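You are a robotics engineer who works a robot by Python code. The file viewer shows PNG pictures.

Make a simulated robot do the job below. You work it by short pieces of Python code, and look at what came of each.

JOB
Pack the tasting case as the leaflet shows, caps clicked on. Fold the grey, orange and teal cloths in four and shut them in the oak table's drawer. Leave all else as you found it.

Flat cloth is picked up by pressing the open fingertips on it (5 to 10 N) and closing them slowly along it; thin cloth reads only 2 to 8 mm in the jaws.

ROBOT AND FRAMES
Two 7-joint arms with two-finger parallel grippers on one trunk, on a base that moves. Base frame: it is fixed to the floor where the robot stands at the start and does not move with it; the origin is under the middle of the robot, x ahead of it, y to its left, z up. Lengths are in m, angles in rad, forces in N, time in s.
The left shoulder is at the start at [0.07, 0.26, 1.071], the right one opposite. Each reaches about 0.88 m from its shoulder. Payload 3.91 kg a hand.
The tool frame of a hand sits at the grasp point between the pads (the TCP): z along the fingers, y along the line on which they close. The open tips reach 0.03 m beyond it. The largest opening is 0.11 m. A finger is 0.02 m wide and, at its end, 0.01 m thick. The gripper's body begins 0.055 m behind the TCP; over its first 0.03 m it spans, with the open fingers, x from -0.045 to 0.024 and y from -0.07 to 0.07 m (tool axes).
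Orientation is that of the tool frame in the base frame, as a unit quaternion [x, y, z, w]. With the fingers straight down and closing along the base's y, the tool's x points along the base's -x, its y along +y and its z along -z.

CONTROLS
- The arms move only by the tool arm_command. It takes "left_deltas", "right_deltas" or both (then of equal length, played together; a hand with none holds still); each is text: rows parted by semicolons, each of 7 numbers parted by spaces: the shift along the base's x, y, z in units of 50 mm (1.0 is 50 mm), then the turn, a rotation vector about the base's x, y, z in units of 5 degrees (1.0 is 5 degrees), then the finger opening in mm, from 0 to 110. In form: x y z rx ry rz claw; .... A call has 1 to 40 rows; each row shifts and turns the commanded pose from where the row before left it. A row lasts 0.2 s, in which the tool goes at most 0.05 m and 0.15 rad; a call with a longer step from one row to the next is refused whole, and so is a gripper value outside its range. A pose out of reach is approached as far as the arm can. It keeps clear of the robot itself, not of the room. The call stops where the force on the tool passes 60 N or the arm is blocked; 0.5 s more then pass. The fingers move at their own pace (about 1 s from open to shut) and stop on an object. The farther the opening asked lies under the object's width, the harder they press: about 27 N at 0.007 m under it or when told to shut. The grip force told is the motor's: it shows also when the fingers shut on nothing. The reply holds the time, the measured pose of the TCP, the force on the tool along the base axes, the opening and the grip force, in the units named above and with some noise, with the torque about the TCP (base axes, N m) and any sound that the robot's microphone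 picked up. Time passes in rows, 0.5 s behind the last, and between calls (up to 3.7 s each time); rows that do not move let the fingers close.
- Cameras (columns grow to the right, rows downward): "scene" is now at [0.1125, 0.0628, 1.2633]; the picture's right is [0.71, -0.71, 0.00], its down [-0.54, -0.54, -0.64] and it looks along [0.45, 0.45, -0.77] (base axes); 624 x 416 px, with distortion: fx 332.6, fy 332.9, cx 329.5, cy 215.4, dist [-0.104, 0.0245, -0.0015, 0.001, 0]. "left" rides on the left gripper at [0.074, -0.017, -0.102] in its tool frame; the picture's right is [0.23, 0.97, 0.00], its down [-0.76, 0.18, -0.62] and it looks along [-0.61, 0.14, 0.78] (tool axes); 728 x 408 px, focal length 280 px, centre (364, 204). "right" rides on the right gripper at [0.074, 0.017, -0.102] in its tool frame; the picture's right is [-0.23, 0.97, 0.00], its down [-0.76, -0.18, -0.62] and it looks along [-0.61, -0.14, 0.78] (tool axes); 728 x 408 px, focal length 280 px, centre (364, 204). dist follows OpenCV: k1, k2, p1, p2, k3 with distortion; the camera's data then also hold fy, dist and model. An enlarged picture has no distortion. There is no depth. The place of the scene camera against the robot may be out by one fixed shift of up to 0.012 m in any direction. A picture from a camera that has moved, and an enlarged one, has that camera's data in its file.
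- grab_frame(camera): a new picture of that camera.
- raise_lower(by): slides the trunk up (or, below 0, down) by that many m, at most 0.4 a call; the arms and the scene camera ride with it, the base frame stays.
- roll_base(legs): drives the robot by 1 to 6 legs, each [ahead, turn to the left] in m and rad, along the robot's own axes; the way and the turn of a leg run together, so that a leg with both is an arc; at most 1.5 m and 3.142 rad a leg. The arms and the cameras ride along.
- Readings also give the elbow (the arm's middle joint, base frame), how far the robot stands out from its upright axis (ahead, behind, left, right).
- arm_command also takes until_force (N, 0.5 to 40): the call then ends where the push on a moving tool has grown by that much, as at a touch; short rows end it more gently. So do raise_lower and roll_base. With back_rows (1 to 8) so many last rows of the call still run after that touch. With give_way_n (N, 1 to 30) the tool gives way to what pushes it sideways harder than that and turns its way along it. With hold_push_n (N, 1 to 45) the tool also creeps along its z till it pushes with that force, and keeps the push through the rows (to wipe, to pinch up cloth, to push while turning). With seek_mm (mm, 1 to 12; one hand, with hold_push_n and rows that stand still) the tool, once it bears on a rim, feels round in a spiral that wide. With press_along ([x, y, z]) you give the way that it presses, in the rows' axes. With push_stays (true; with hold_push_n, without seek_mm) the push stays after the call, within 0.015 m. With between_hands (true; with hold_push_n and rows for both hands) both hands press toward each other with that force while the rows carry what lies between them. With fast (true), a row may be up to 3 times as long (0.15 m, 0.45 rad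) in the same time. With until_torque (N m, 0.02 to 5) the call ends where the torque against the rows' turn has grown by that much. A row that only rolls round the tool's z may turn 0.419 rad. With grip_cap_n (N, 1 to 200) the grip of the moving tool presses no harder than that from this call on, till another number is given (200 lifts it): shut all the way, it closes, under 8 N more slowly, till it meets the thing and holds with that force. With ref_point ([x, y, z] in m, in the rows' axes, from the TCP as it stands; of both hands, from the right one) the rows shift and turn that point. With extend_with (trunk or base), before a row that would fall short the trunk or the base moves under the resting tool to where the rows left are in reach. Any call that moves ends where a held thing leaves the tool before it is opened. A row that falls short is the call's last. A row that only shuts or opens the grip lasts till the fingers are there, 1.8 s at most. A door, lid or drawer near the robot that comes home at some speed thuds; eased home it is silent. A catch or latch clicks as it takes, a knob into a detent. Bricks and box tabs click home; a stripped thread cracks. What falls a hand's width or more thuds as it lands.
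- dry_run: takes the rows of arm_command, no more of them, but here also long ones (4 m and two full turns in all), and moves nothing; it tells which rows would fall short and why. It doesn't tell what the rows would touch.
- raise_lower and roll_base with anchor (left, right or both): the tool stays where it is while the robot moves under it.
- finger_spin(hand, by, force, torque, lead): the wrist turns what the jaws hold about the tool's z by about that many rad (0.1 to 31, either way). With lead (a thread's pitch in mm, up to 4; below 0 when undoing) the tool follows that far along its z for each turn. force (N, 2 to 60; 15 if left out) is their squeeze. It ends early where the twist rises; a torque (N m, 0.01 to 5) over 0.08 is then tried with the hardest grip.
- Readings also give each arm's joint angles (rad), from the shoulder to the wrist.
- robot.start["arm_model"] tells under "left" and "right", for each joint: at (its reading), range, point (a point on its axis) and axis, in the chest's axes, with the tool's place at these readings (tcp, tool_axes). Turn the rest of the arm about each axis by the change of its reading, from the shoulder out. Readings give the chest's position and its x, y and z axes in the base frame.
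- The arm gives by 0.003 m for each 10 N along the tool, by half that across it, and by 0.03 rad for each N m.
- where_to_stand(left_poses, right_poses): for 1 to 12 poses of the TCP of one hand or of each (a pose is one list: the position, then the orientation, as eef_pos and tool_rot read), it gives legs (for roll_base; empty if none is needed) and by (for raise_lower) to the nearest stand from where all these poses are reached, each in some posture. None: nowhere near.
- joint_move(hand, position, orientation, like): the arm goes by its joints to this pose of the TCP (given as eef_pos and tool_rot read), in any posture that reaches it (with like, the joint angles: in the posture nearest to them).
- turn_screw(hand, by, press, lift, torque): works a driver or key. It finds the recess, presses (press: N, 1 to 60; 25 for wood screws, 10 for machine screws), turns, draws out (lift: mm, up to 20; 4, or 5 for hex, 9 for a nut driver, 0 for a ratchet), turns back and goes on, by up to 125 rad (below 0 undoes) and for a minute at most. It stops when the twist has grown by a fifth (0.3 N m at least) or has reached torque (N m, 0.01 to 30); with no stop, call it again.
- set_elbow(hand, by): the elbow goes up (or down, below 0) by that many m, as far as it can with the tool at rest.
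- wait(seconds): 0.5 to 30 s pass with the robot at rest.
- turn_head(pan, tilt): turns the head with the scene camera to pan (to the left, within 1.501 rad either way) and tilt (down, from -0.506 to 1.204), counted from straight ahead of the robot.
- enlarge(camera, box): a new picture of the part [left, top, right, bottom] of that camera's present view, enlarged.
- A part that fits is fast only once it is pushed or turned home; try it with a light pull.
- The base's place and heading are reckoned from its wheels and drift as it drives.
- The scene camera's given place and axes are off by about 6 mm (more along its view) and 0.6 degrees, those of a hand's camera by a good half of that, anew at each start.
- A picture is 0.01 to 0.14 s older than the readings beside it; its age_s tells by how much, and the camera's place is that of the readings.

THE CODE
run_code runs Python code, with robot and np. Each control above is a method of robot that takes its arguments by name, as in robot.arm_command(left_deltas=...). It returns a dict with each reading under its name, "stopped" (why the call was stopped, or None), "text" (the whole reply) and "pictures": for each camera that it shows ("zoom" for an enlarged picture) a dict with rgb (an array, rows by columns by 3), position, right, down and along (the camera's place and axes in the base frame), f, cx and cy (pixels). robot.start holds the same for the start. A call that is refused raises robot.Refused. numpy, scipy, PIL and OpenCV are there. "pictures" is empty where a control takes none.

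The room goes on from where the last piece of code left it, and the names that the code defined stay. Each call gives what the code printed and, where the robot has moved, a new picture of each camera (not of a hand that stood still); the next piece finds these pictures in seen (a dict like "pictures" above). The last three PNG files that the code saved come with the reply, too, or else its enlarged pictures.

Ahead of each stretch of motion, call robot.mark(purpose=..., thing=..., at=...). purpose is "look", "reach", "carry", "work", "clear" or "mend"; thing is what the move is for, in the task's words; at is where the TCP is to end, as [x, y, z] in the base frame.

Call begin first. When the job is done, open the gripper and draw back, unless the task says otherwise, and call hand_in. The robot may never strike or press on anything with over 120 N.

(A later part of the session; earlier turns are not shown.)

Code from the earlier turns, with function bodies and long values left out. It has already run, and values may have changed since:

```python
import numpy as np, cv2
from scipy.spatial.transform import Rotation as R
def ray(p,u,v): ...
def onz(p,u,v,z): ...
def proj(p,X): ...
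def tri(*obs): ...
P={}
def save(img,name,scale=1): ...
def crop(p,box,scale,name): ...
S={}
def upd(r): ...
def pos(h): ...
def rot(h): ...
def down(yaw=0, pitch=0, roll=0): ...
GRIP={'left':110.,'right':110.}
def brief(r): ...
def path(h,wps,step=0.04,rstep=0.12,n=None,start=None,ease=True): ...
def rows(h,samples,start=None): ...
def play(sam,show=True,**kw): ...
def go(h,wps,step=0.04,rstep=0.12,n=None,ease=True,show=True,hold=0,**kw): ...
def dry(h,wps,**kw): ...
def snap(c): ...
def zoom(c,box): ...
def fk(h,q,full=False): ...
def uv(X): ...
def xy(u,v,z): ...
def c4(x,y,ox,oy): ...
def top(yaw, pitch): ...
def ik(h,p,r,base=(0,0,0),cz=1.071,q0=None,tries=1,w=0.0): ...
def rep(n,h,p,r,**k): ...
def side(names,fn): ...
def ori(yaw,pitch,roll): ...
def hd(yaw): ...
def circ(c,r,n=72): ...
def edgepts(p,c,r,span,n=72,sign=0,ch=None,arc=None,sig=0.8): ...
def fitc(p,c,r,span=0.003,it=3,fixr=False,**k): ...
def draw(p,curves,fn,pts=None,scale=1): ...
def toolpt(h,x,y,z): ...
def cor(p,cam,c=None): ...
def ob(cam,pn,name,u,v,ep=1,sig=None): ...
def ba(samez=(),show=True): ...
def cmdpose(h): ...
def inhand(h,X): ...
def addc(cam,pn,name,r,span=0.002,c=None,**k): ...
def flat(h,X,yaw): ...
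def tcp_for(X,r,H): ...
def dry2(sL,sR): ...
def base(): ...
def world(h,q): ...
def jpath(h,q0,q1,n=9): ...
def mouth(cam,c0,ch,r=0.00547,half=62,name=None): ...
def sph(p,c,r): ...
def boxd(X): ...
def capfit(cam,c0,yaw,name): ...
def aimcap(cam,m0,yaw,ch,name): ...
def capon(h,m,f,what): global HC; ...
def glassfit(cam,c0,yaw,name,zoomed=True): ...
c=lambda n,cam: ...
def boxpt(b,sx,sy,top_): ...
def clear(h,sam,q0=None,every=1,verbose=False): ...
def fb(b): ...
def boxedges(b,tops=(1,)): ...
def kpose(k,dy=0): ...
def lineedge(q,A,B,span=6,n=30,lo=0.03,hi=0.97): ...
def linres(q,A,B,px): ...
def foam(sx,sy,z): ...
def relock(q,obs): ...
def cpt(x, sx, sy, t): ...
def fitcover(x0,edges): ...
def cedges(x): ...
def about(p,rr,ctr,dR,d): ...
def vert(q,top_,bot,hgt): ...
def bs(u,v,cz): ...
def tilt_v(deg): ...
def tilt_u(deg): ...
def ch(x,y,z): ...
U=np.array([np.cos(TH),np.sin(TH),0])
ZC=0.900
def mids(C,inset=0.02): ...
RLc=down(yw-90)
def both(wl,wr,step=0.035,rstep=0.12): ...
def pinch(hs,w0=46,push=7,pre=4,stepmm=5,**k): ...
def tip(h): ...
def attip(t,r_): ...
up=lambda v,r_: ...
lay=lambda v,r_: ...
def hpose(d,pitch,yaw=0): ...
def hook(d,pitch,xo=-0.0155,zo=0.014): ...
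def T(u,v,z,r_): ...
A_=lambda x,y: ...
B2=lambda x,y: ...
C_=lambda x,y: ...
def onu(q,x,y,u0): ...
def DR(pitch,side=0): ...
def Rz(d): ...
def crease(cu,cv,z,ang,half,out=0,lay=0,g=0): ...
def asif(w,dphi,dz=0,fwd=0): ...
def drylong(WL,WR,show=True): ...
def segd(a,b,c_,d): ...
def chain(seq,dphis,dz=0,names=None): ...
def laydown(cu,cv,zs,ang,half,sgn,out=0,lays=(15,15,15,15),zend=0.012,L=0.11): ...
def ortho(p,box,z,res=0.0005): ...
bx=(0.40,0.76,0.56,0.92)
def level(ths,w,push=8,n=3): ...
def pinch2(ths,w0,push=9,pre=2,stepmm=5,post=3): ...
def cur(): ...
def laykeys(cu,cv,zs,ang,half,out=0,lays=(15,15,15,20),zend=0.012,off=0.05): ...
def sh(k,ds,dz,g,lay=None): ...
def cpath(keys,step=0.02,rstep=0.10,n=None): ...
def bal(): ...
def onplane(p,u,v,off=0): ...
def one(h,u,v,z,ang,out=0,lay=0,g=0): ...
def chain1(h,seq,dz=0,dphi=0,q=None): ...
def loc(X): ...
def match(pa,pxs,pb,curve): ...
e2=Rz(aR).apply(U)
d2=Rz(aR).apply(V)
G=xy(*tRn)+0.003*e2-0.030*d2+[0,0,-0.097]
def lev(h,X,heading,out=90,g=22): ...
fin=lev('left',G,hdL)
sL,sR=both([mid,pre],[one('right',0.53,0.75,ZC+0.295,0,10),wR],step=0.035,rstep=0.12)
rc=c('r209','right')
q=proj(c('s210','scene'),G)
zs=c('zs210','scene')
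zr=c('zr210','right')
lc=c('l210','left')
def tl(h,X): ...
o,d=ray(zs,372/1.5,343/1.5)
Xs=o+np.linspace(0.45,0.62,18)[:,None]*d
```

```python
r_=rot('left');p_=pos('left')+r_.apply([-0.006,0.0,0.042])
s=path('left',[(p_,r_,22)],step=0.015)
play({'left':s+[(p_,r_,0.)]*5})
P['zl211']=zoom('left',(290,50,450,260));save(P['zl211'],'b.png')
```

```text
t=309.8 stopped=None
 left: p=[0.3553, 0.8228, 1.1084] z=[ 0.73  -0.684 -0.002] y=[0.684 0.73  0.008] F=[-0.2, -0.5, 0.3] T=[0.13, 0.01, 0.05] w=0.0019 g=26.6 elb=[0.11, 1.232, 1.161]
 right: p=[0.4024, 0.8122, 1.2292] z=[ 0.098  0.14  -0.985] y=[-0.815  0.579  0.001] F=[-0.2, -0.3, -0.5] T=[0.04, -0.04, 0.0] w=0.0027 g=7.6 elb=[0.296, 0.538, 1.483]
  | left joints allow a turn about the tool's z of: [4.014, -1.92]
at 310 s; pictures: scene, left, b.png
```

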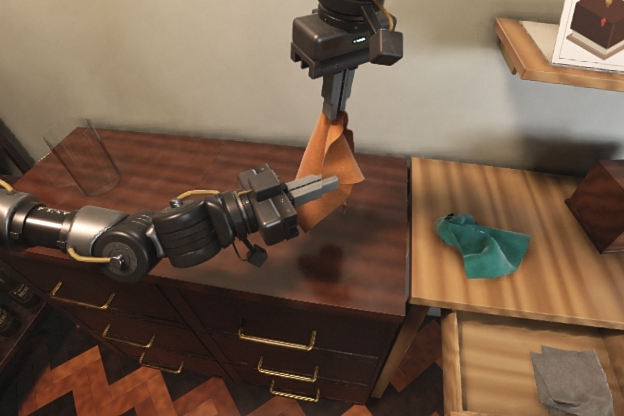

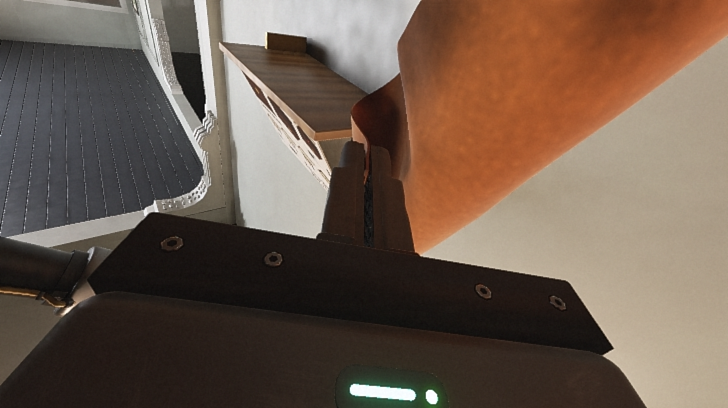

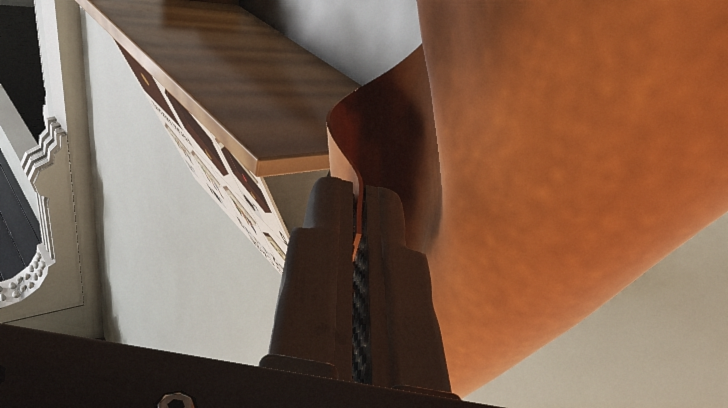

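```python
tR=tip('right');a1=uv(tR-0.085*e2-0.015*d2+[0,0,-0.03]);a0=uv(tR-0.055*e2-0.025*d2+[0,0,-0.07])
wl1=[one('left',*a0,38,72,0,0),one('left',*a1,40,50,0,0)]
s1L=path('left',wl1,step=0.02,rstep=0.12);cR=(pos('right'),rot('right'),0.)
s1R=[cR]*len(s1L)+[(cR[0],cR[1],28.)]*3;s1L+=[s1L[-1]]*3
wl2=[one('left',a1[0],a1[1],a1[2]+0.03,38,42,0,0),one('left',0.52,0.79,1.245,20,30,0,0),one('left',0.56,0.77,1.275,5,25,0,0)]
wr2=[one('right',0.53,0.66,1.21,-42,22,0,28),one('right',0.50,0.61,1.13,-38,55,0,28),one('right',0.49,0.615,1.045,-35,90,0,28)]
n=max(len(path('left',wl2,0.035,start=s1L[-1])),len(path('right',wr2,0.035,start=s1R[-1])))
s2L=path('left',wl2,0.035,n=n,start=s1L[-1]);s2R=path('right',wr2,0.035,n=n,start=s1R[-1])
print(len(s1L),n);chain1('left',wl1+wl2);chain1('right',wr2)
ok=dry2(s1L+s2L,s1R+s2R);clear('right',s2R,every=2)
```

```text
11 15
0 err 0.01 m 0.03 [ 1.76  0.91 -2.02  2.48  0.   -0.59  1.59] elbow [0.31 1.22 1.29] wrist [0.35 0.92 1.2 ]
1 err 0.01 m 0.05 [ 2.33  0.76 -2.09  2.46 -0.54 -0.24  2.32] elbow [0.28 1.18 1.44] wrist [0.36 0.91 1.31]
2 err 0.00 m 0.16 [ 2.44  0.7  -2.04  2.35 -0.64  0.04  2.38] elbow [0.27 1.16 1.47] wrist [0.38 0.9  1.36]
3 err 0.01 m 0.49 [ 2.45  0.55 -2.08  1.89 -0.71  0.61  1.92] elbow [0.29 1.11 1.5 ] wrist [0.48 0.89 1.44]
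4 err 0.01 m 0.37 [ 2.45  0.33 -2.19  1.52 -0.7   0.95  1.58] elbow [0.31 1.03 1.52] wrist [0.55 0.86 1.47]
0 err 0.00 m 0.37 [ 2.27  0.27 -1.77  1.82 -1.1   0.37  2.47] elbow [0.39 0.35 1.49] wrist [0.48 0.6  1.41]
1 err 0.01 m 0.07 [ 1.9   0.73 -1.72  2.45 -0.76 -0.51  2.31] elbow [0.39 0.19 1.34] wrist [0.39 0.47 1.26]
2 err 0.02 m 0.20 [ 0.86  0.89 -1.62  2.31  0.49 -0.33  0.78] elbow [0.3  0.14 1.08] wrist [0.36 0.43 1.05]
every row is in reach
right least shelf clearance (np.float64(0.123), 'body', 4)
at 310 s; pictures: scene
```

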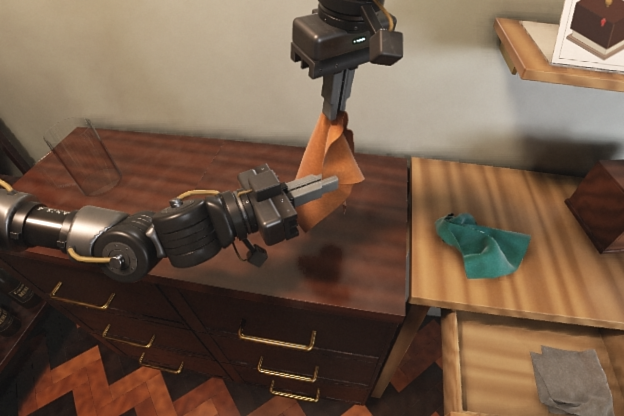

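```python
robot.mark(purpose='mend',thing='orange cloth',at=s2L[-1][0].tolist())
play({'left':s1L+s2L,'right':s1R+s2R})
P['s212']=snap('scene');P['l212']=snap('left');P['r212']=snap('right')
q=proj(c('s212','scene'),tip('left')+[0,0,-0.2]);P['zs212']=zoom('scene',(q[0]-110,q[1]-130,q[0]+110,q[1]+90));save(P['zs212'],'c.png',2)
```

```text
t=316.0 stopped=None
 left: p=[0.4158, 0.8667, 1.3025] z=[ 0.11  -0.409 -0.906] y=[ 0.966  0.259 -0.   ] F=[-0.3, -0.1, 0.4] T=[0.07, -0.02, 0.04] w=0.0019 g=26.6 elb=[0.128, 1.069, 1.524]
 right: p=[0.3639, 0.6628, 1.0455] z=[0.428 0.904 0.   ] y=[-0.904  0.428  0.003] F=[-0.5, -0.1, 0.1] T=[-0.04, -0.02, -0.07] w=0.0281 g=0.0 elb=[0.259, 0.185, 1.059]
  | left joints allow a turn about the tool's z of: [4.887, -1.745]
  | right joints allow a turn about the tool's z of: [2.094, -3.665]
at 318 s; pictures: scene, right, left, c.png
```

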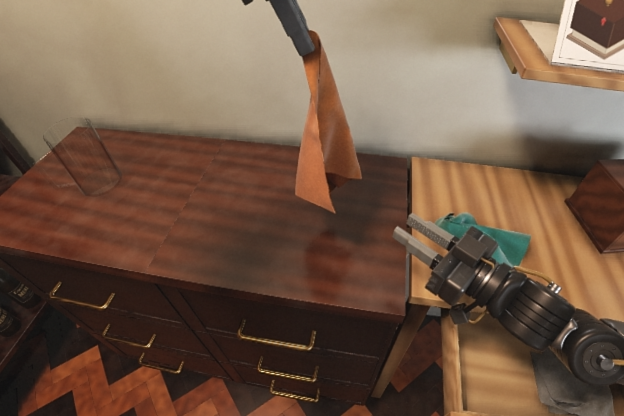

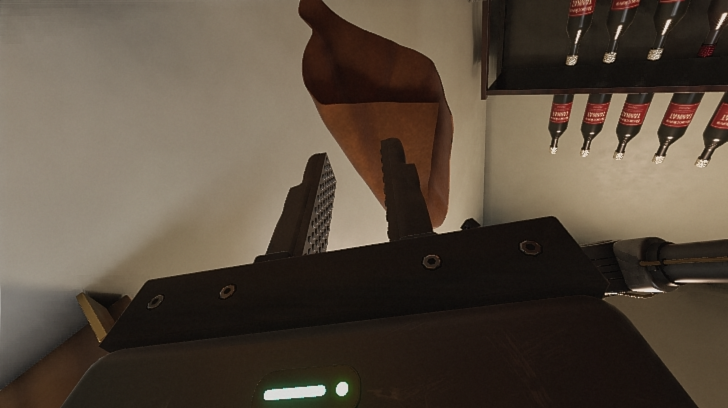

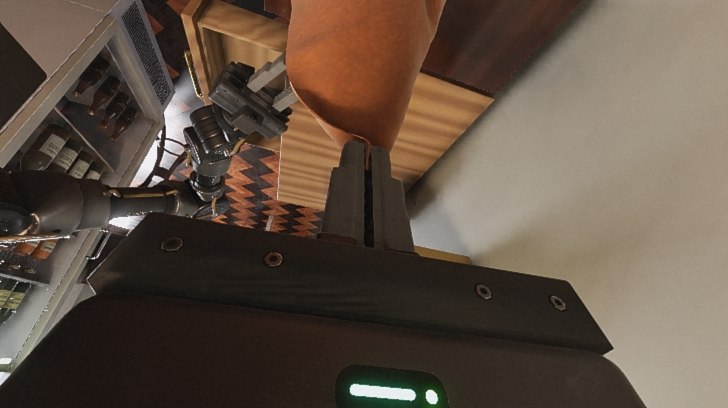

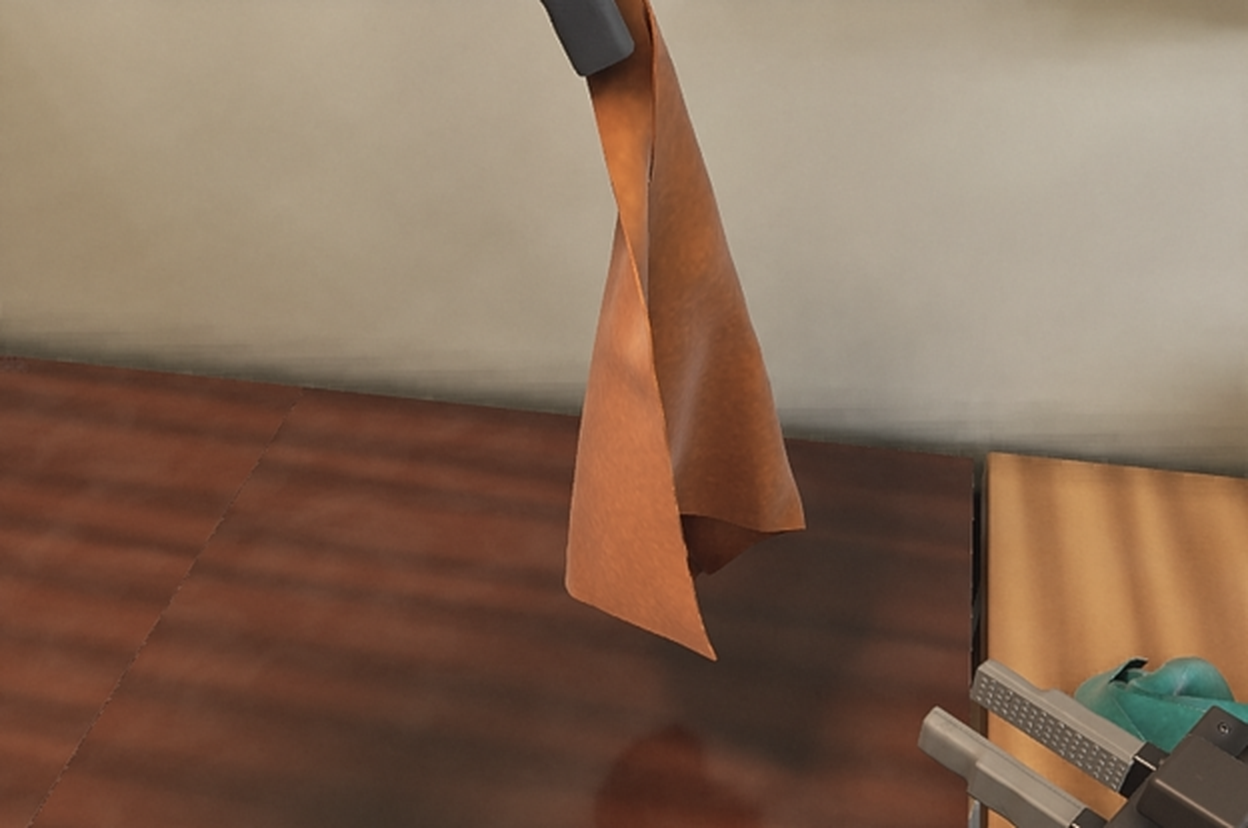

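```python
P['zr212']=zoom('right',(290,0,490,240))
zs=c('zs212','scene');zr=c('zr212','right')
cur_=[]
for px in((716,660),(640,625),(568,592),(690,560),(670,440)):
    o,d=ray(zs,px[0]/2,px[1]/2);cur_.append(o+np.linspace(0.5,0.72,45)[:,None]*d)
zb=dict(zr);zb['rgb']=np.clip((zr['rgb']/255.)**0.6*255*1.1,0,255).astype(np.uint8)
draw(zb,cur_,'a.png',scale=2);
```

```text
at 320 s; pictures: a.png
```

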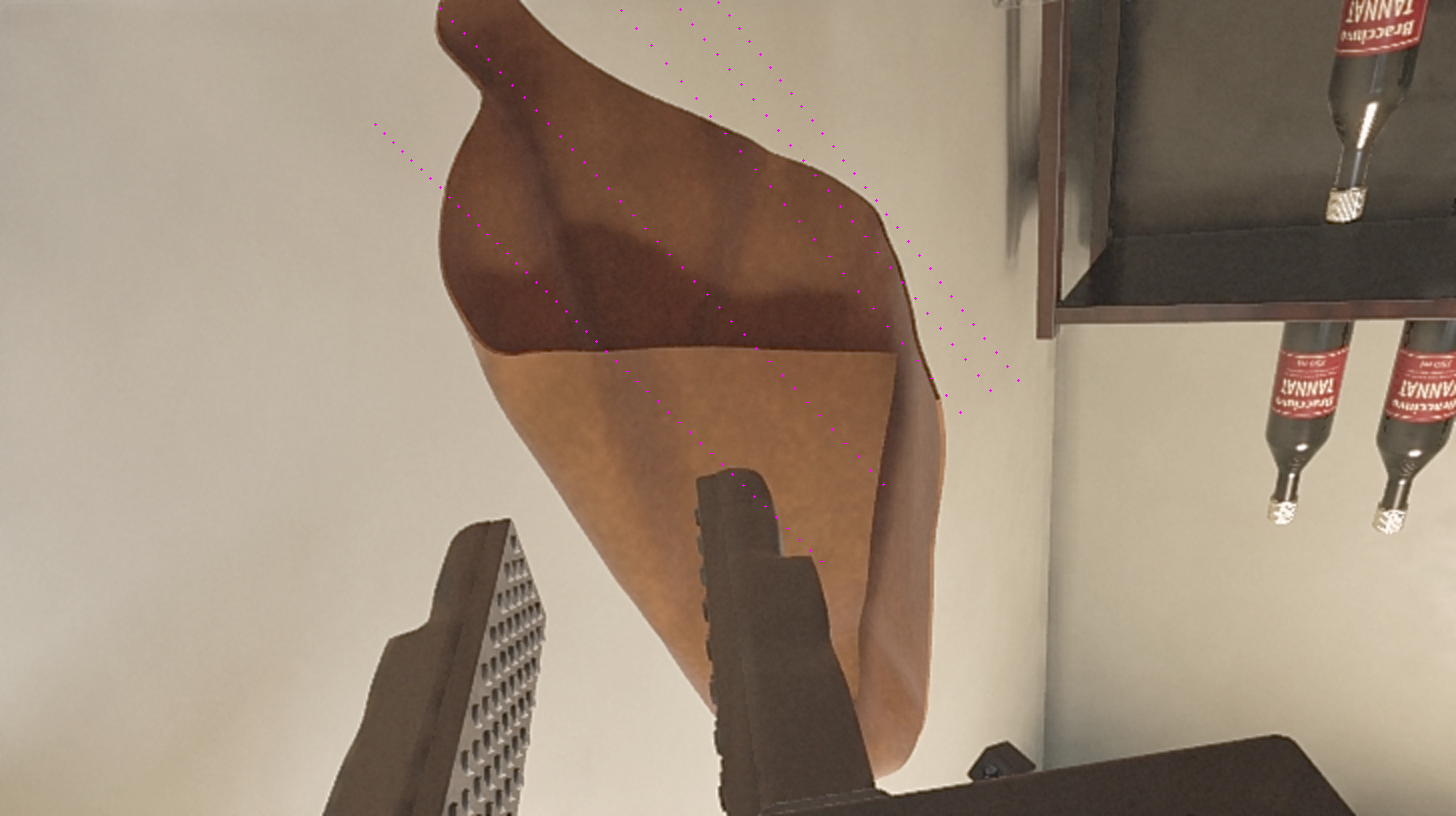

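```python
C3,e=tri((zs,716/2,660/2),(zr,940/2,400/2));print('C3',uv(C3).round(3),e)
Lb,e=tri((zs,568/2,592/2),(zr,876/2,208/2));print('lobe',uv(Lb).round(3),e)
M3,e=tri((zs,640/2,625/2),(zr,908/2,297/2));print('mid',uv(M3).round(3),e)
d_=uv(M3-C3);print('heading',np.degrees(np.arctan2(d_[1],d_[0])),d_)
loc=lambda X:uv(X).round(3)
match(zs,np.array([(690,560),(670,440)])/2,zr,np.array([(940,400),(946,440),(938,520),(930,640),(922,740)])/2)
match(zs,np.array([(803,527),(750,527),(690,514)])/2,zr,np.array([(465,320),(500,354),(600,350),(750,348),(896,353)])/2)
print(uv(tip('left')),uv(tip('right')))
```

```text
C3 [0.476 0.716 1.066] [0.0008, 0.0008]
lobe [0.525 0.792 1.046] [0.0006, 0.0006]
mid [0.499 0.753 1.057] [0.0005, 0.0005]
heading 58.15752628914903 [ 0.023  0.037 -0.009]
[345. 280.] -> [468. 270.] [0.485 0.729 1.112] [0.0001, 0.0001]
[335. 220.] -> [464. 333.] [0.494 0.738 1.163] [0.0, 0.0]
[402. 264.] -> [249. 176.] [0.585 0.69  1.046] [0.0013, 0.0013]
[375. 264.] -> [296. 175.] [0.572 0.714 1.055] [0.0, 0.0]
[345. 257.] -> [340. 174.] [0.565 0.742 1.066] [0.0001, 0.0001]
[0.5597 0.7697 1.2753] [0.4898 0.6149 1.0455]
at 320 s; pictures: none, as the robot has not moved
```

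```python
hR=58;eR=Rz(hR).apply(U)
G=C3+0.025*eR+[0,0,0.006]
pre=lev('right',G-0.05*eR+[0,0,0.006],hR,80,28);fin=lev('right',G,hR,80,28)
s=path('right',[pre],step=0.03)
s2=path('right',[fin],step=0.017,start=s[-1])
t=robot.dry_run(right_deltas=rows('right',s+s2))['text'];print(t)
if 'every row' in t:
    robot.mark(purpose='mend',thing='orange cloth',at=fin[0].tolist())
    play({'right':s[:-1]+s2})
    P['zr213']=zoom('right',(290,50,450,260));save(P['zr213'],'a.png')
```

```text
every row is in reach
t=322.6 stopped=None
 left: p=[0.4161, 0.8667, 1.3022] z=[ 0.107 -0.411 -0.905] y=[ 0.967  0.254 -0.001] F=[-0.2, -0.4, 0.2] T=[0.09, -0.02, 0.04] w=0.0019 g=27.1 elb=[0.129, 1.069, 1.524]
 right: p=[0.3446, 0.7831, 1.0772] z=[ 0.364  0.915 -0.174] y=[-0.929  0.37   0.004] F=[-0.1, -0.2, -0.3] T=[0.01, -0.05, -0.04] w=0.0281 g=0.1 elb=[0.347, 0.308, 1.082]
  | right joints allow a turn about the tool's z of: [1.92, -4.014]
at 323 s; pictures: scene, right, a.png
```

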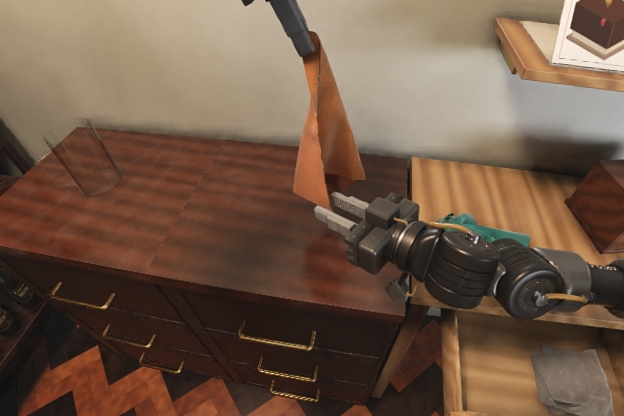

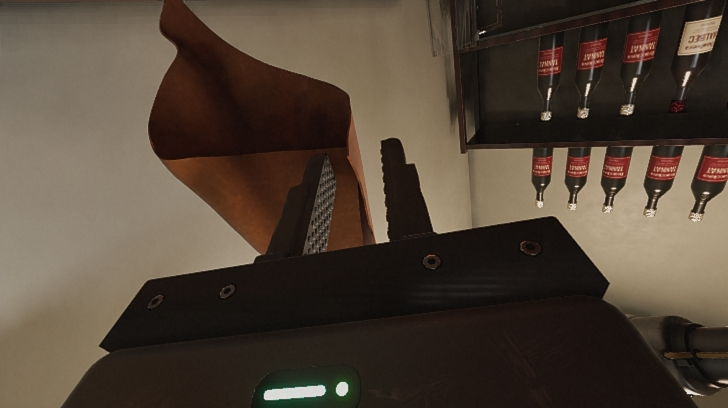

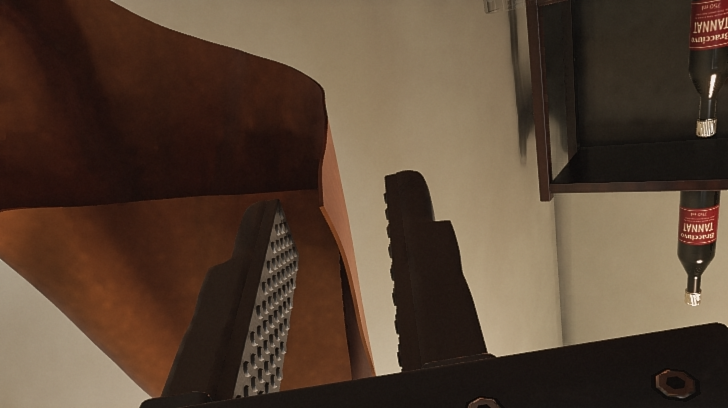

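```python
zr=c('zr213','right');print(proj(zr,C3),tl('right',C3))
P['zs213']=zoom('scene',(295,175,365,235));zs=c('zs213','scene')
o,d=ray(zr,321,207);Xs=o+np.linspace(0.09,0.17,9)[:,None]*d
for X in Xs: print(tl('right',X),proj(zs,X).round(0))
draw(zs,[Xs],'c.png');
```

```text
[317.5507 234.0344] [ 0.0104  0.0002 -0.0234]
[ 0.0322  0.0085 -0.0524] [452. 411.]
[ 0.0276  0.0068 -0.0437] [424. 375.]
[ 0.023   0.0051 -0.0349] [396. 341.]
[ 0.0185  0.0034 -0.0262] [368. 306.]
[ 0.0139  0.0017 -0.0175] [341. 272.]
[ 0.0094 -0.0001 -0.0087] [314. 239.]
[ 0.0048 -0.0018 -0.    ] [287. 206.]
[ 0.0002 -0.0035  0.0087] [261. 173.]
[-0.0043 -0.0052  0.0175] [235. 140.]
at 323 s; pictures: c.png
```

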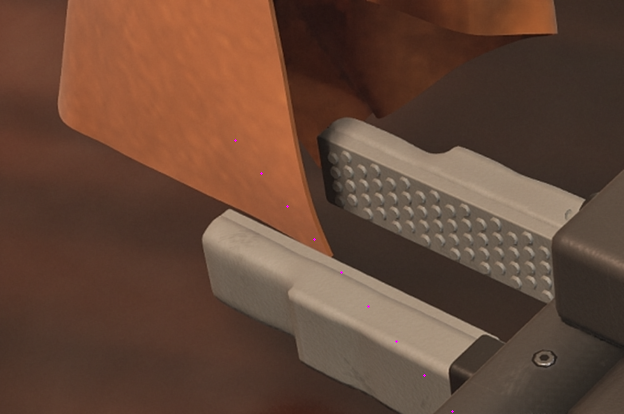

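```python
r_=rot('right');p_=pos('right')+r_.apply([0.002,0.001,0.010])
def Lq(u,v,z,lay,out,spin=90,g=0): return T(u,v,z,tilt_v(lay)*tilt_u(-out)*Rz(spin)*RLc)+(g,)
s0R=[(p_,r_,28.)]+[(p_,r_,0.)]*5;cL=(pos('left'),rot('left'),0.);s0L=[cL]*6
wl=[Lq(0.585,0.81,1.26,5,20,45),Lq(0.63,0.85,1.205,12,15)]
wr=[one('right',0.535,0.67,1.12,-18,48,3),one('right',0.635,0.638,1.185,0,8,12)]
n=max(len(path('left',wl,0.03,start=cL)),len(path('right',wr,0.03,start=s0R[-1])))
sL=path('left',wl,0.03,n=n,start=cL);sR=path('right',wr,0.03,n=n,start=s0R[-1])
tp=lambda w:w[0]+w[1].apply([0,0,0.03])
print(n,[round(float(np.linalg.norm(tp(a)-tp(b))),3) for a,b in zip(sL,sR)])
layL=[Lq(0.715,0.85,ZC+0.285,20,10),Lq(0.675,0.85,ZC+0.245,18,12),Lq(0.575,0.85,ZC+0.135,10,18),Lq(0.50,0.85,ZC+0.055,4,25),Lq(0.46,0.85,ZC+0.010,0,30)]
layR=[one('right',0.715,0.638,ZC+0.265,0,5,22),one('right',0.675,0.638,ZC+0.225,0,4,22),one('right',0.58,0.638,ZC+0.12,0,2,25),one('right',0.505,0.638,ZC+0.048,0,0,28),one('right',0.468,0.638,ZC+0.012,0,0,30)]
chain1('left',wl+layL);chain1('right',wr+layR)
ok=dry2(s0L+sL+layL,s0R+sR+layR);clear('right',sR+layR,every=1)
if ok:
    play({'right':s0R})
    if S['right_gripper_width']>0.0012:
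        play({'left':sL,'right':sR})
        P['s214']=snap('scene');P['zs214']=zoom('scene',(240,30,480,270));save(P['zs214'],'c.png',2)
```

```text
14 [0.214, 0.206, 0.201, 0.199, 0.199, 0.202, 0.199, 0.195, 0.194, 0.195, 0.198, 0.204, 0.21, 0.213]
0 err 0.00 m 0.38 [ 2.41  0.33 -2.18  1.45 -0.89  0.9   2.05] elbow [0.32 1.03 1.51] wrist [0.57 0.89 1.47]
1 err 0.00 m 0.33 [ 2.28  0.38 -2.11  1.43 -1.02  0.64  2.67] elbow [0.35 1.05 1.47] wrist [0.59 0.91 1.41]
2 err 0.00 m 0.37 [ 2.18  0.23 -2.2   1.16 -0.96  0.56  2.56] elbow [0.39 1.   1.45] wrist [0.64 0.89 1.39]
3 err 0.00 m 0.35 [ 2.15  0.36 -2.12  1.41 -0.95  0.43  2.65] elbow [0.38 1.04 1.44] wrist [0.61 0.9  1.35]
4 err 0.00 m 0.20 [ 2.    0.56 -2.08  1.81 -0.86  0.24  2.8 ] elbow [0.37 1.11 1.38] wrist [0.54 0.92 1.24]
5 err 0.00 m 0.21 [ 1.82  0.7  -2.08  1.99 -0.75  0.13  2.79] elbow [0.36 1.16 1.31] wrist [0.49 0.94 1.15]
6 err 0.00 m 0.28 [ 1.68  0.78 -2.08  2.02 -0.67  0.1   2.72] elbow [0.35 1.18 1.27] wrist [0.46 0.96 1.1 ]
0 err 0.01 m 0.43 [ 1.77  0.59 -1.59  2.09 -0.78 -0.11  1.86] elbow [0.43 0.23 1.31] wrist [0.48 0.52 1.27]
1 err 0.01 m 0.29 [ 2.2   0.08 -1.98  1.3  -1.18  0.54  1.31] elbow [0.41 0.41 1.46] wrist [0.59 0.61 1.4 ]
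2 err 0.00 m 0.38 [ 2.13 -0.02 -2.11  1.09 -1.09  0.42  1.21] elbow [0.42 0.45 1.44] wrist [0.63 0.62 1.37]
3 err 0.00 m 0.38 [ 2.11  0.05 -2.05  1.36 -1.08  0.26  1.38] elbow [0.43 0.42 1.43] wrist [0.59 0.62 1.33]
4 err 0.01 m 0.38 [ 2.01  0.06 -2.06  1.84 -1.08 -0.12  1.79] elbow [0.44 0.42 1.4 ] wrist [0.49 0.63 1.22]
5 err 0.00 m 0.30 [ 1.91 -0.09 -2.13  2.06 -1.16 -0.37  2.16] elbow [0.45 0.48 1.36] wrist [0.4  0.64 1.14]
6 err 0.00 m 0.20 [ 1.84 -0.2  -2.2   2.14 -1.23 -0.5   2.38] elbow [0.45 0.52 1.33] wrist [0.36 0.64 1.1 ]
every row is in reach
right least shelf clearance (np.float64(0.053), 'cam', 15)
t=324.4 stopped=None
 left: p=[0.416, 0.8666, 1.3023] z=[ 0.107 -0.411 -0.905] y=[ 0.967  0.254 -0.001] F=[-0.2, -0.4, 0.0] T=[0.09, -0.03, 0.05] w=0.0019 g=26.9 elb=[0.129, 1.069, 1.524]
 right: p=[0.3475, 0.7924, 1.0738] z=[ 0.364  0.915 -0.174] y=[-0.929  0.37   0.004] F=[-0.3, -0.1, 0.0] T=[-0.03, -0.04, -0.05] w=0.0019 g=26.7 elb=[0.348, 0.317, 1.079]
  | right joints allow a turn about the tool's z of: [1.92, -4.014]
t=328.0 stopped=None
 left: p=[0.4677, 0.9523, 1.2335] z=[ 0.243 -0.22  -0.945] y=[-0.112  0.961 -0.252] F=[0.0, -0.5, 0.1] T=[0.08, -0.02, -0.03] w=0.0019 g=26.5 elb=[0.165, 1.096, 1.472]
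 right: p=[0.5098, 0.7329, 1.2136] z=[ 0.184  0.177 -0.967] y=[-0.964 -0.16  -0.213] F=[-0.6, -0.1, -0.6] T=[0.03, -0.1, -0.05] w=0.0019 g=26.6 elb=[0.337, 0.475, 1.456]
  | left joints allow a turn about the tool's z of: [5.934, -0.524]
  | right joints allow a turn about the tool's z of: [1.745, -4.712]
at 329 s; pictures: scene, right, left, c.png
```

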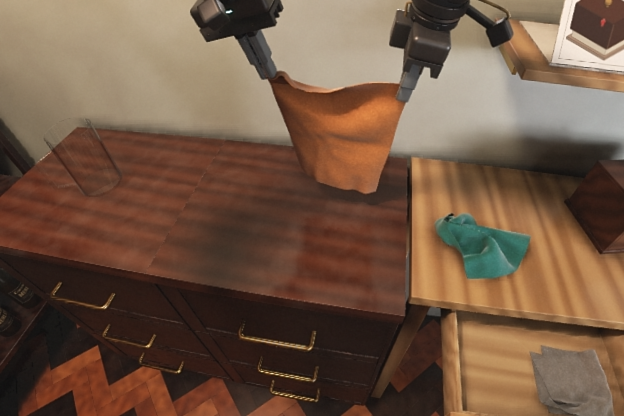

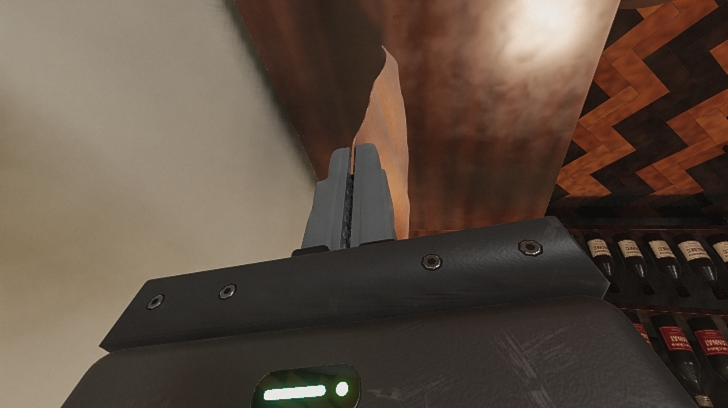

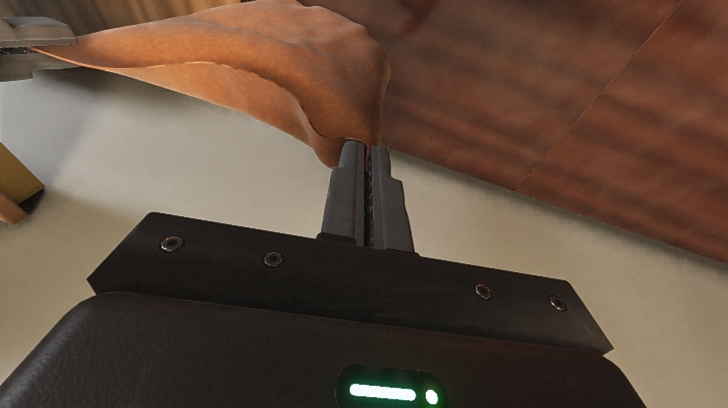

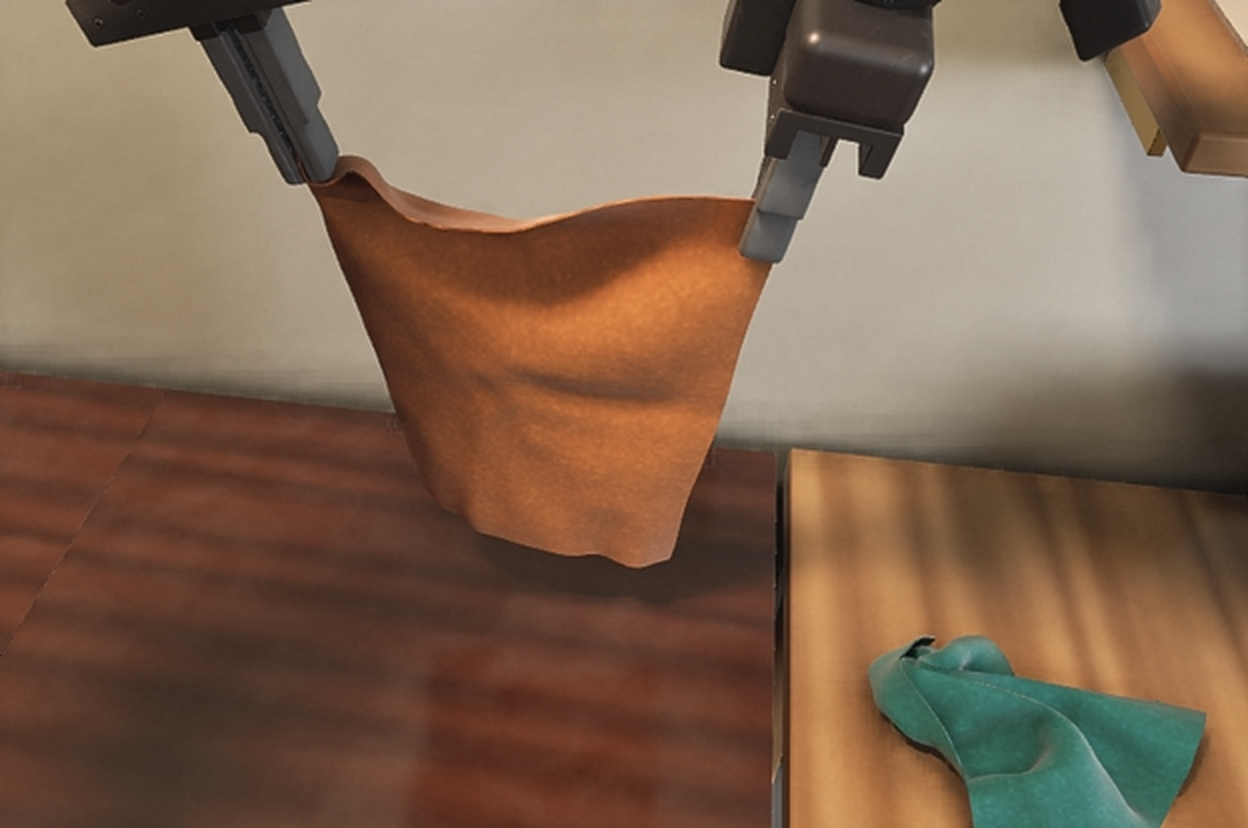

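```python
layL=[Lq(0.70,0.855,ZC+0.295,20,12),Lq(0.715,0.858,ZC+0.28,20,12),Lq(0.675,0.86,ZC+0.24,18,12),Lq(0.575,0.86,ZC+0.132,10,18),Lq(0.50,0.86,ZC+0.055,4,25),Lq(0.46,0.86,ZC+0.010,0,30)]
layR=[one('right',0.70,0.638,ZC+0.277,0,5,20),one('right',0.715,0.638,ZC+0.262,0,5,22),one('right',0.675,0.638,ZC+0.222,0,4,22),one('right',0.58,0.638,ZC+0.12,0,2,25),one('right',0.505,0.638,ZC+0.048,0,0,28),one('right',0.468,0.638,ZC+0.012,0,0,30)]
def sync(wl,wr,step=0.025,rstep=0.12,sl=None,sr=None):
    """both hands pass their waypoints together"""
    A=[sl or (pos('left'),rot('left'),GRIP['left'])]+wl;B=[sr or (pos('right'),rot('right'),GRIP['right'])]+wr
    L=[max(max(np.linalg.norm(W[i+1][0]-W[i][0])/step,(W[i+1][1]*W[i][1].inv()).magnitude()/rstep) for W in(A,B)) for i in range(len(wl))]
    C=np.r_[0,np.cumsum(np.maximum(L,1e-3))];n=int(np.ceil(C[-1]))+2
    w=np.ones(n);w[0]=0.5;w[-1]=0.35;w[-2]=0.75;s=np.cumsum(w)/w.sum()*C[-1];out=[]
    for W in(A,B):
        o=[]
        for x in s:
            i=max(min(np.searchsorted(C,x-1e-9,side='right')-1,len(L)-1),0);f=min((x-C[i])/(C[i+1]-C[i]),1)
            o.append((W[i][0]+f*(W[i+1][0]-W[i][0]),R.from_rotvec(f*(W[i+1][1]*W[i][1].inv()).as_rotvec())*W[i][1],W[i][2]+f*(W[i+1][2]-W[i][2])))
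        out.append(o)
    return out
sL,sR=sync(layL,layR,0.025);print(len(sL));ok=dry2(sL,sR)
if ok:
    robot.mark(purpose='mend',thing='orange cloth',at=sR[-1][0].tolist())
    play({'left':sL,'right':sR})
    P['s215']=snap('scene');P['l215']=snap('left');P['r215']=snap('right')
```

```text
21
every row is in reach
t=335.6 stopped=None
 left: p=[0.3027, 0.9412, 0.9362] z=[ 0.082 -0.491 -0.867] y=[-0.143  0.855 -0.498] F=[0.0, -0.5, 0.3] T=[0.14, 0.01, -0.01] w=0.0019 g=27.6 elb=[0.133, 1.23, 1.264]
 right: p=[0.3366, 0.7068, 0.9374] z=[ 0.486  0.081 -0.87 ] y=[-0.858 -0.149 -0.492] F=[-0.2, -0.1, 0.1] T=[-0.01, -0.02, 0.01] w=0.0019 g=27.6 elb=[0.36, 0.578, 1.313]
  | left joints allow a turn about the tool's z of: [5.76, -0.349]
  | right joints allow a turn about the tool's z of: [0.524, -5.411]
at 336 s; pictures: scene, right, left
```

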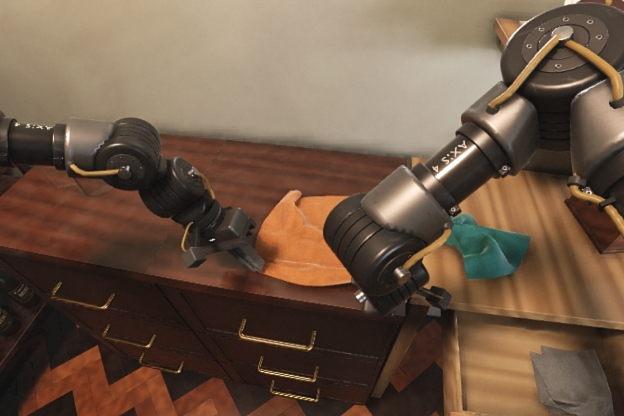

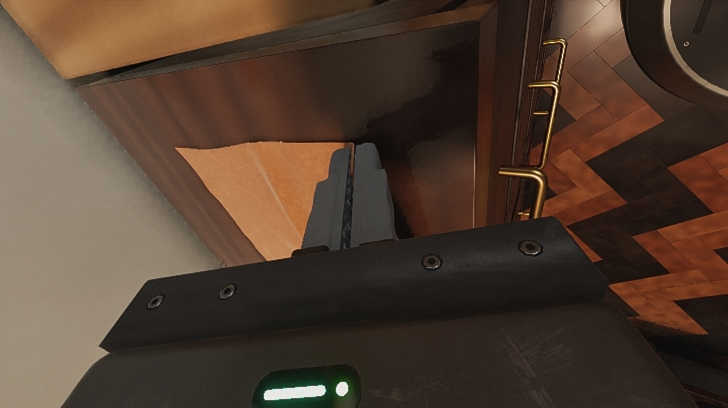

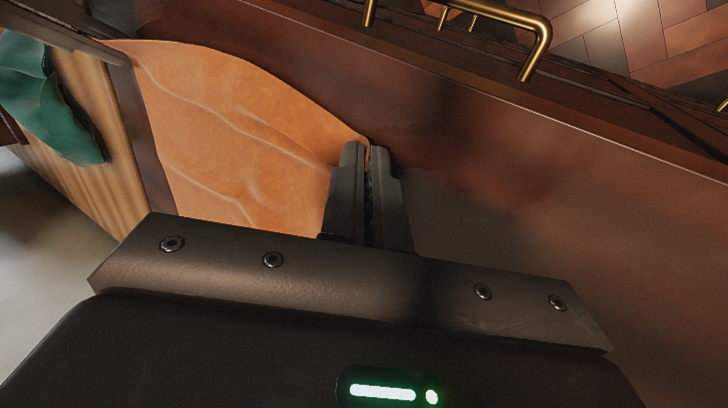

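```python
P['zs215']=zoom('scene',(240,175,360,295));save(P['zs215'],'c.png',2)
save(np.hstack([ortho(c('s215','scene'),bx,ZC+0.002),ortho(c('l215','left'),bx,ZC+0.002)]),'o.png')
```

```text
at 336 s; pictures: c.png, o.png
```

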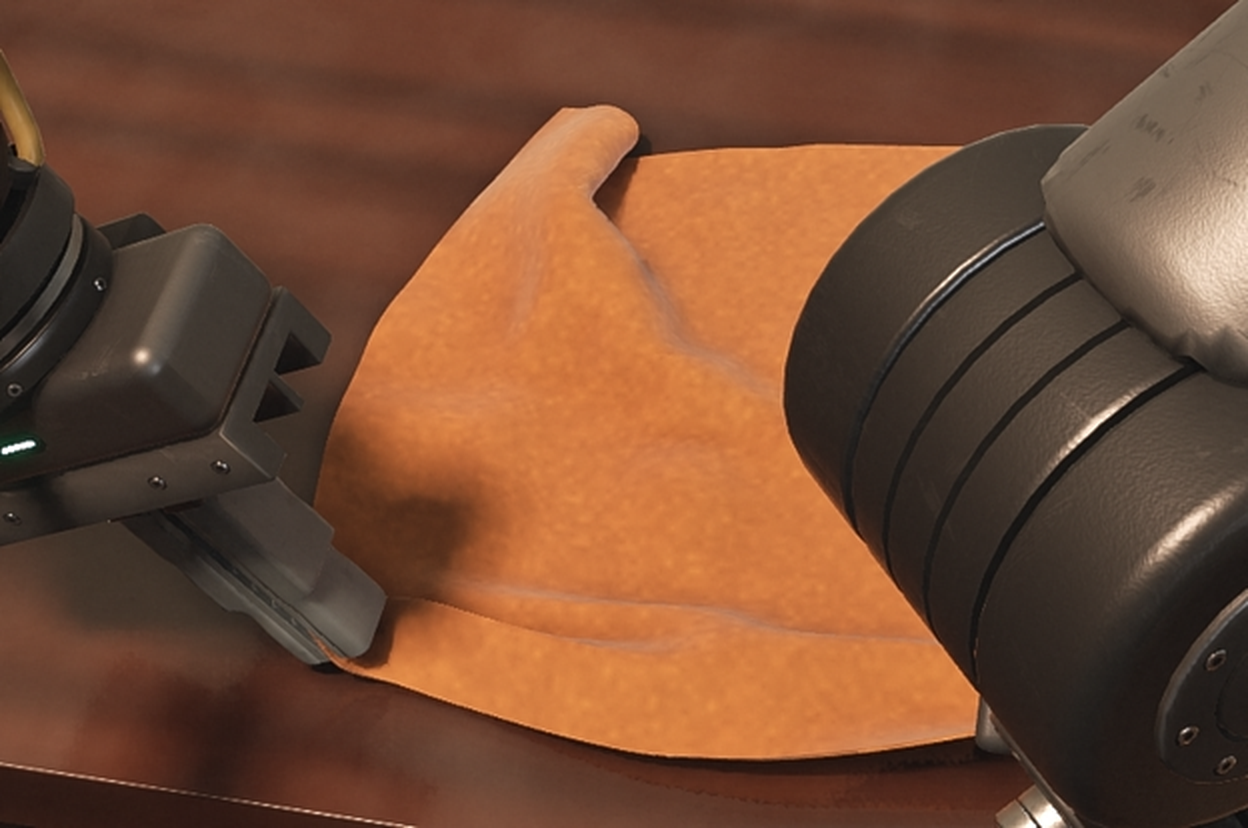

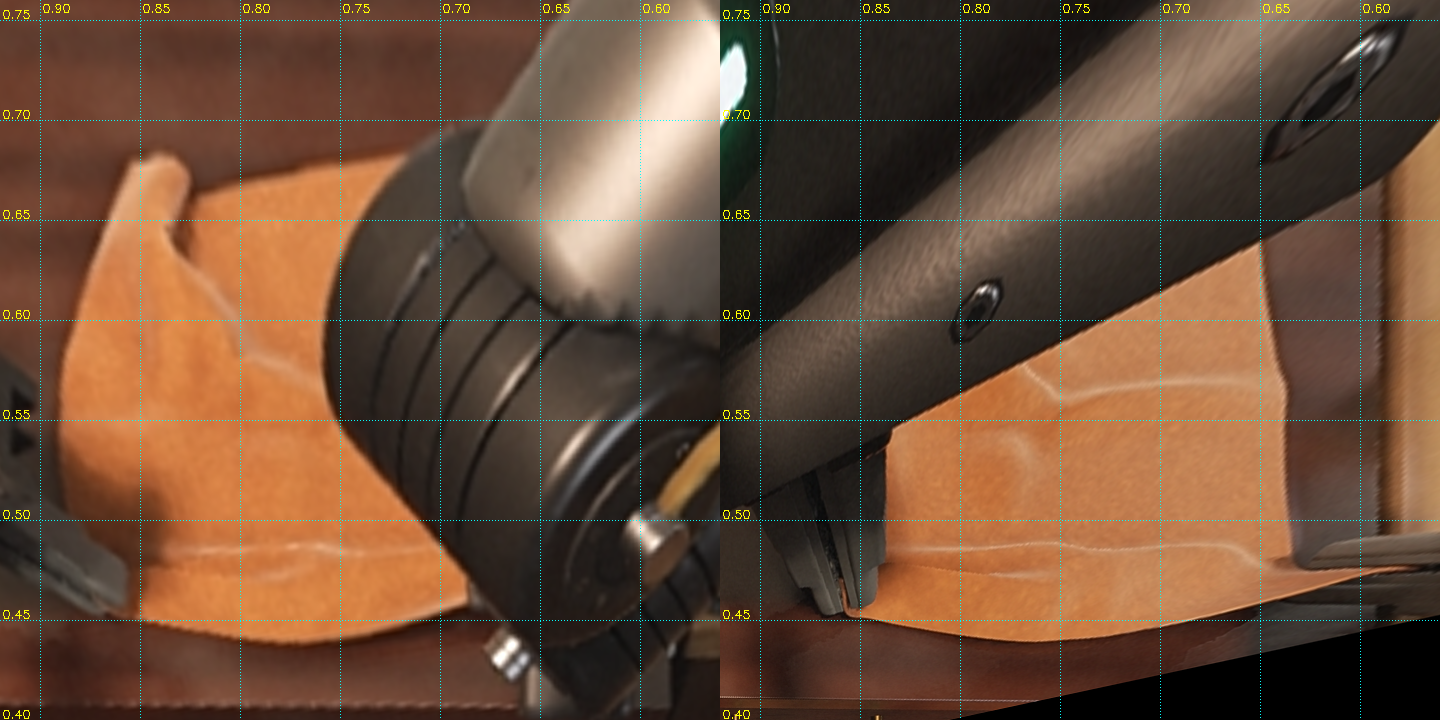

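```python
def back(h,d,up,g): return (pos(h)-d*rot(h).apply([0,0,1])+[0,0,up],rot(h),g)
aL=[back('left',0,0.001,13.)]*3;aR=[back('right',0,0.001,13.)]*3
wl=[back('left',0.02,-0.002,14.),back('left',0.04,0.003,20.),Lq(0.52,0.875,ZC+0.075,0,12,45,36),Lq(0.578,0.862,ZC+0.06,0,0,0,42)]
wr=[back('right',0.02,-0.002,14.),back('right',0.04,0.003,20.),one('right',0.51,0.645,ZC+0.075,0,0,12,36),one('right',0.58,0.655,ZC+0.06,0,0,0,42)]
sL,sR=sync(wl,wr,0.025,sl=aL[-1],sr=aR[-1]);print(len(sL));ok=dry2(aL+sL,aR+sR)
if ok:
    robot.mark(purpose='mend',thing='orange cloth',at=sR[-1][0].tolist())
    play({'left':aL+sL,'right':aR+sR})
    P['s216']=snap('scene');P['l216']=snap('left');P['r216']=snap('right')
    save(np.hstack([ortho(c('l216','left'),bx,ZC+0.002),ortho(c('r216','right'),bx,ZC+0.002)]),'o.png')
    P['zs216']=zoom('scene',(230,160,420,310));save(P['zs216'],'c.png',2)
```

```text
18
every row is in reach
t=340.5 stopped=None
 left: p=[0.4211, 0.949, 0.9888] z=[ 0.003 -0.003 -1.   ] y=[0.986 0.168 0.003] F=[0.0, -0.4, 0.4] T=[0.04, 0.0, 0.01] w=0.04 g=0.1 elb=[0.241, 1.079, 1.351]
 right: p=[0.4596, 0.7458, 0.9902] z=[ 0.009 -0.002 -1.   ] y=[-0.985 -0.173 -0.008] F=[-0.1, -0.1, -0.5] T=[0.01, -0.03, -0.01] w=0.04 g=0.1 elb=[0.374, 0.533, 1.335]
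  | left joints allow a turn about the tool's z of: [4.363, -1.92]
  | right joints allow a turn about the tool's z of: [1.571, -4.712]
at 340 s; pictures: scene, right, left, o.png, c.png
```

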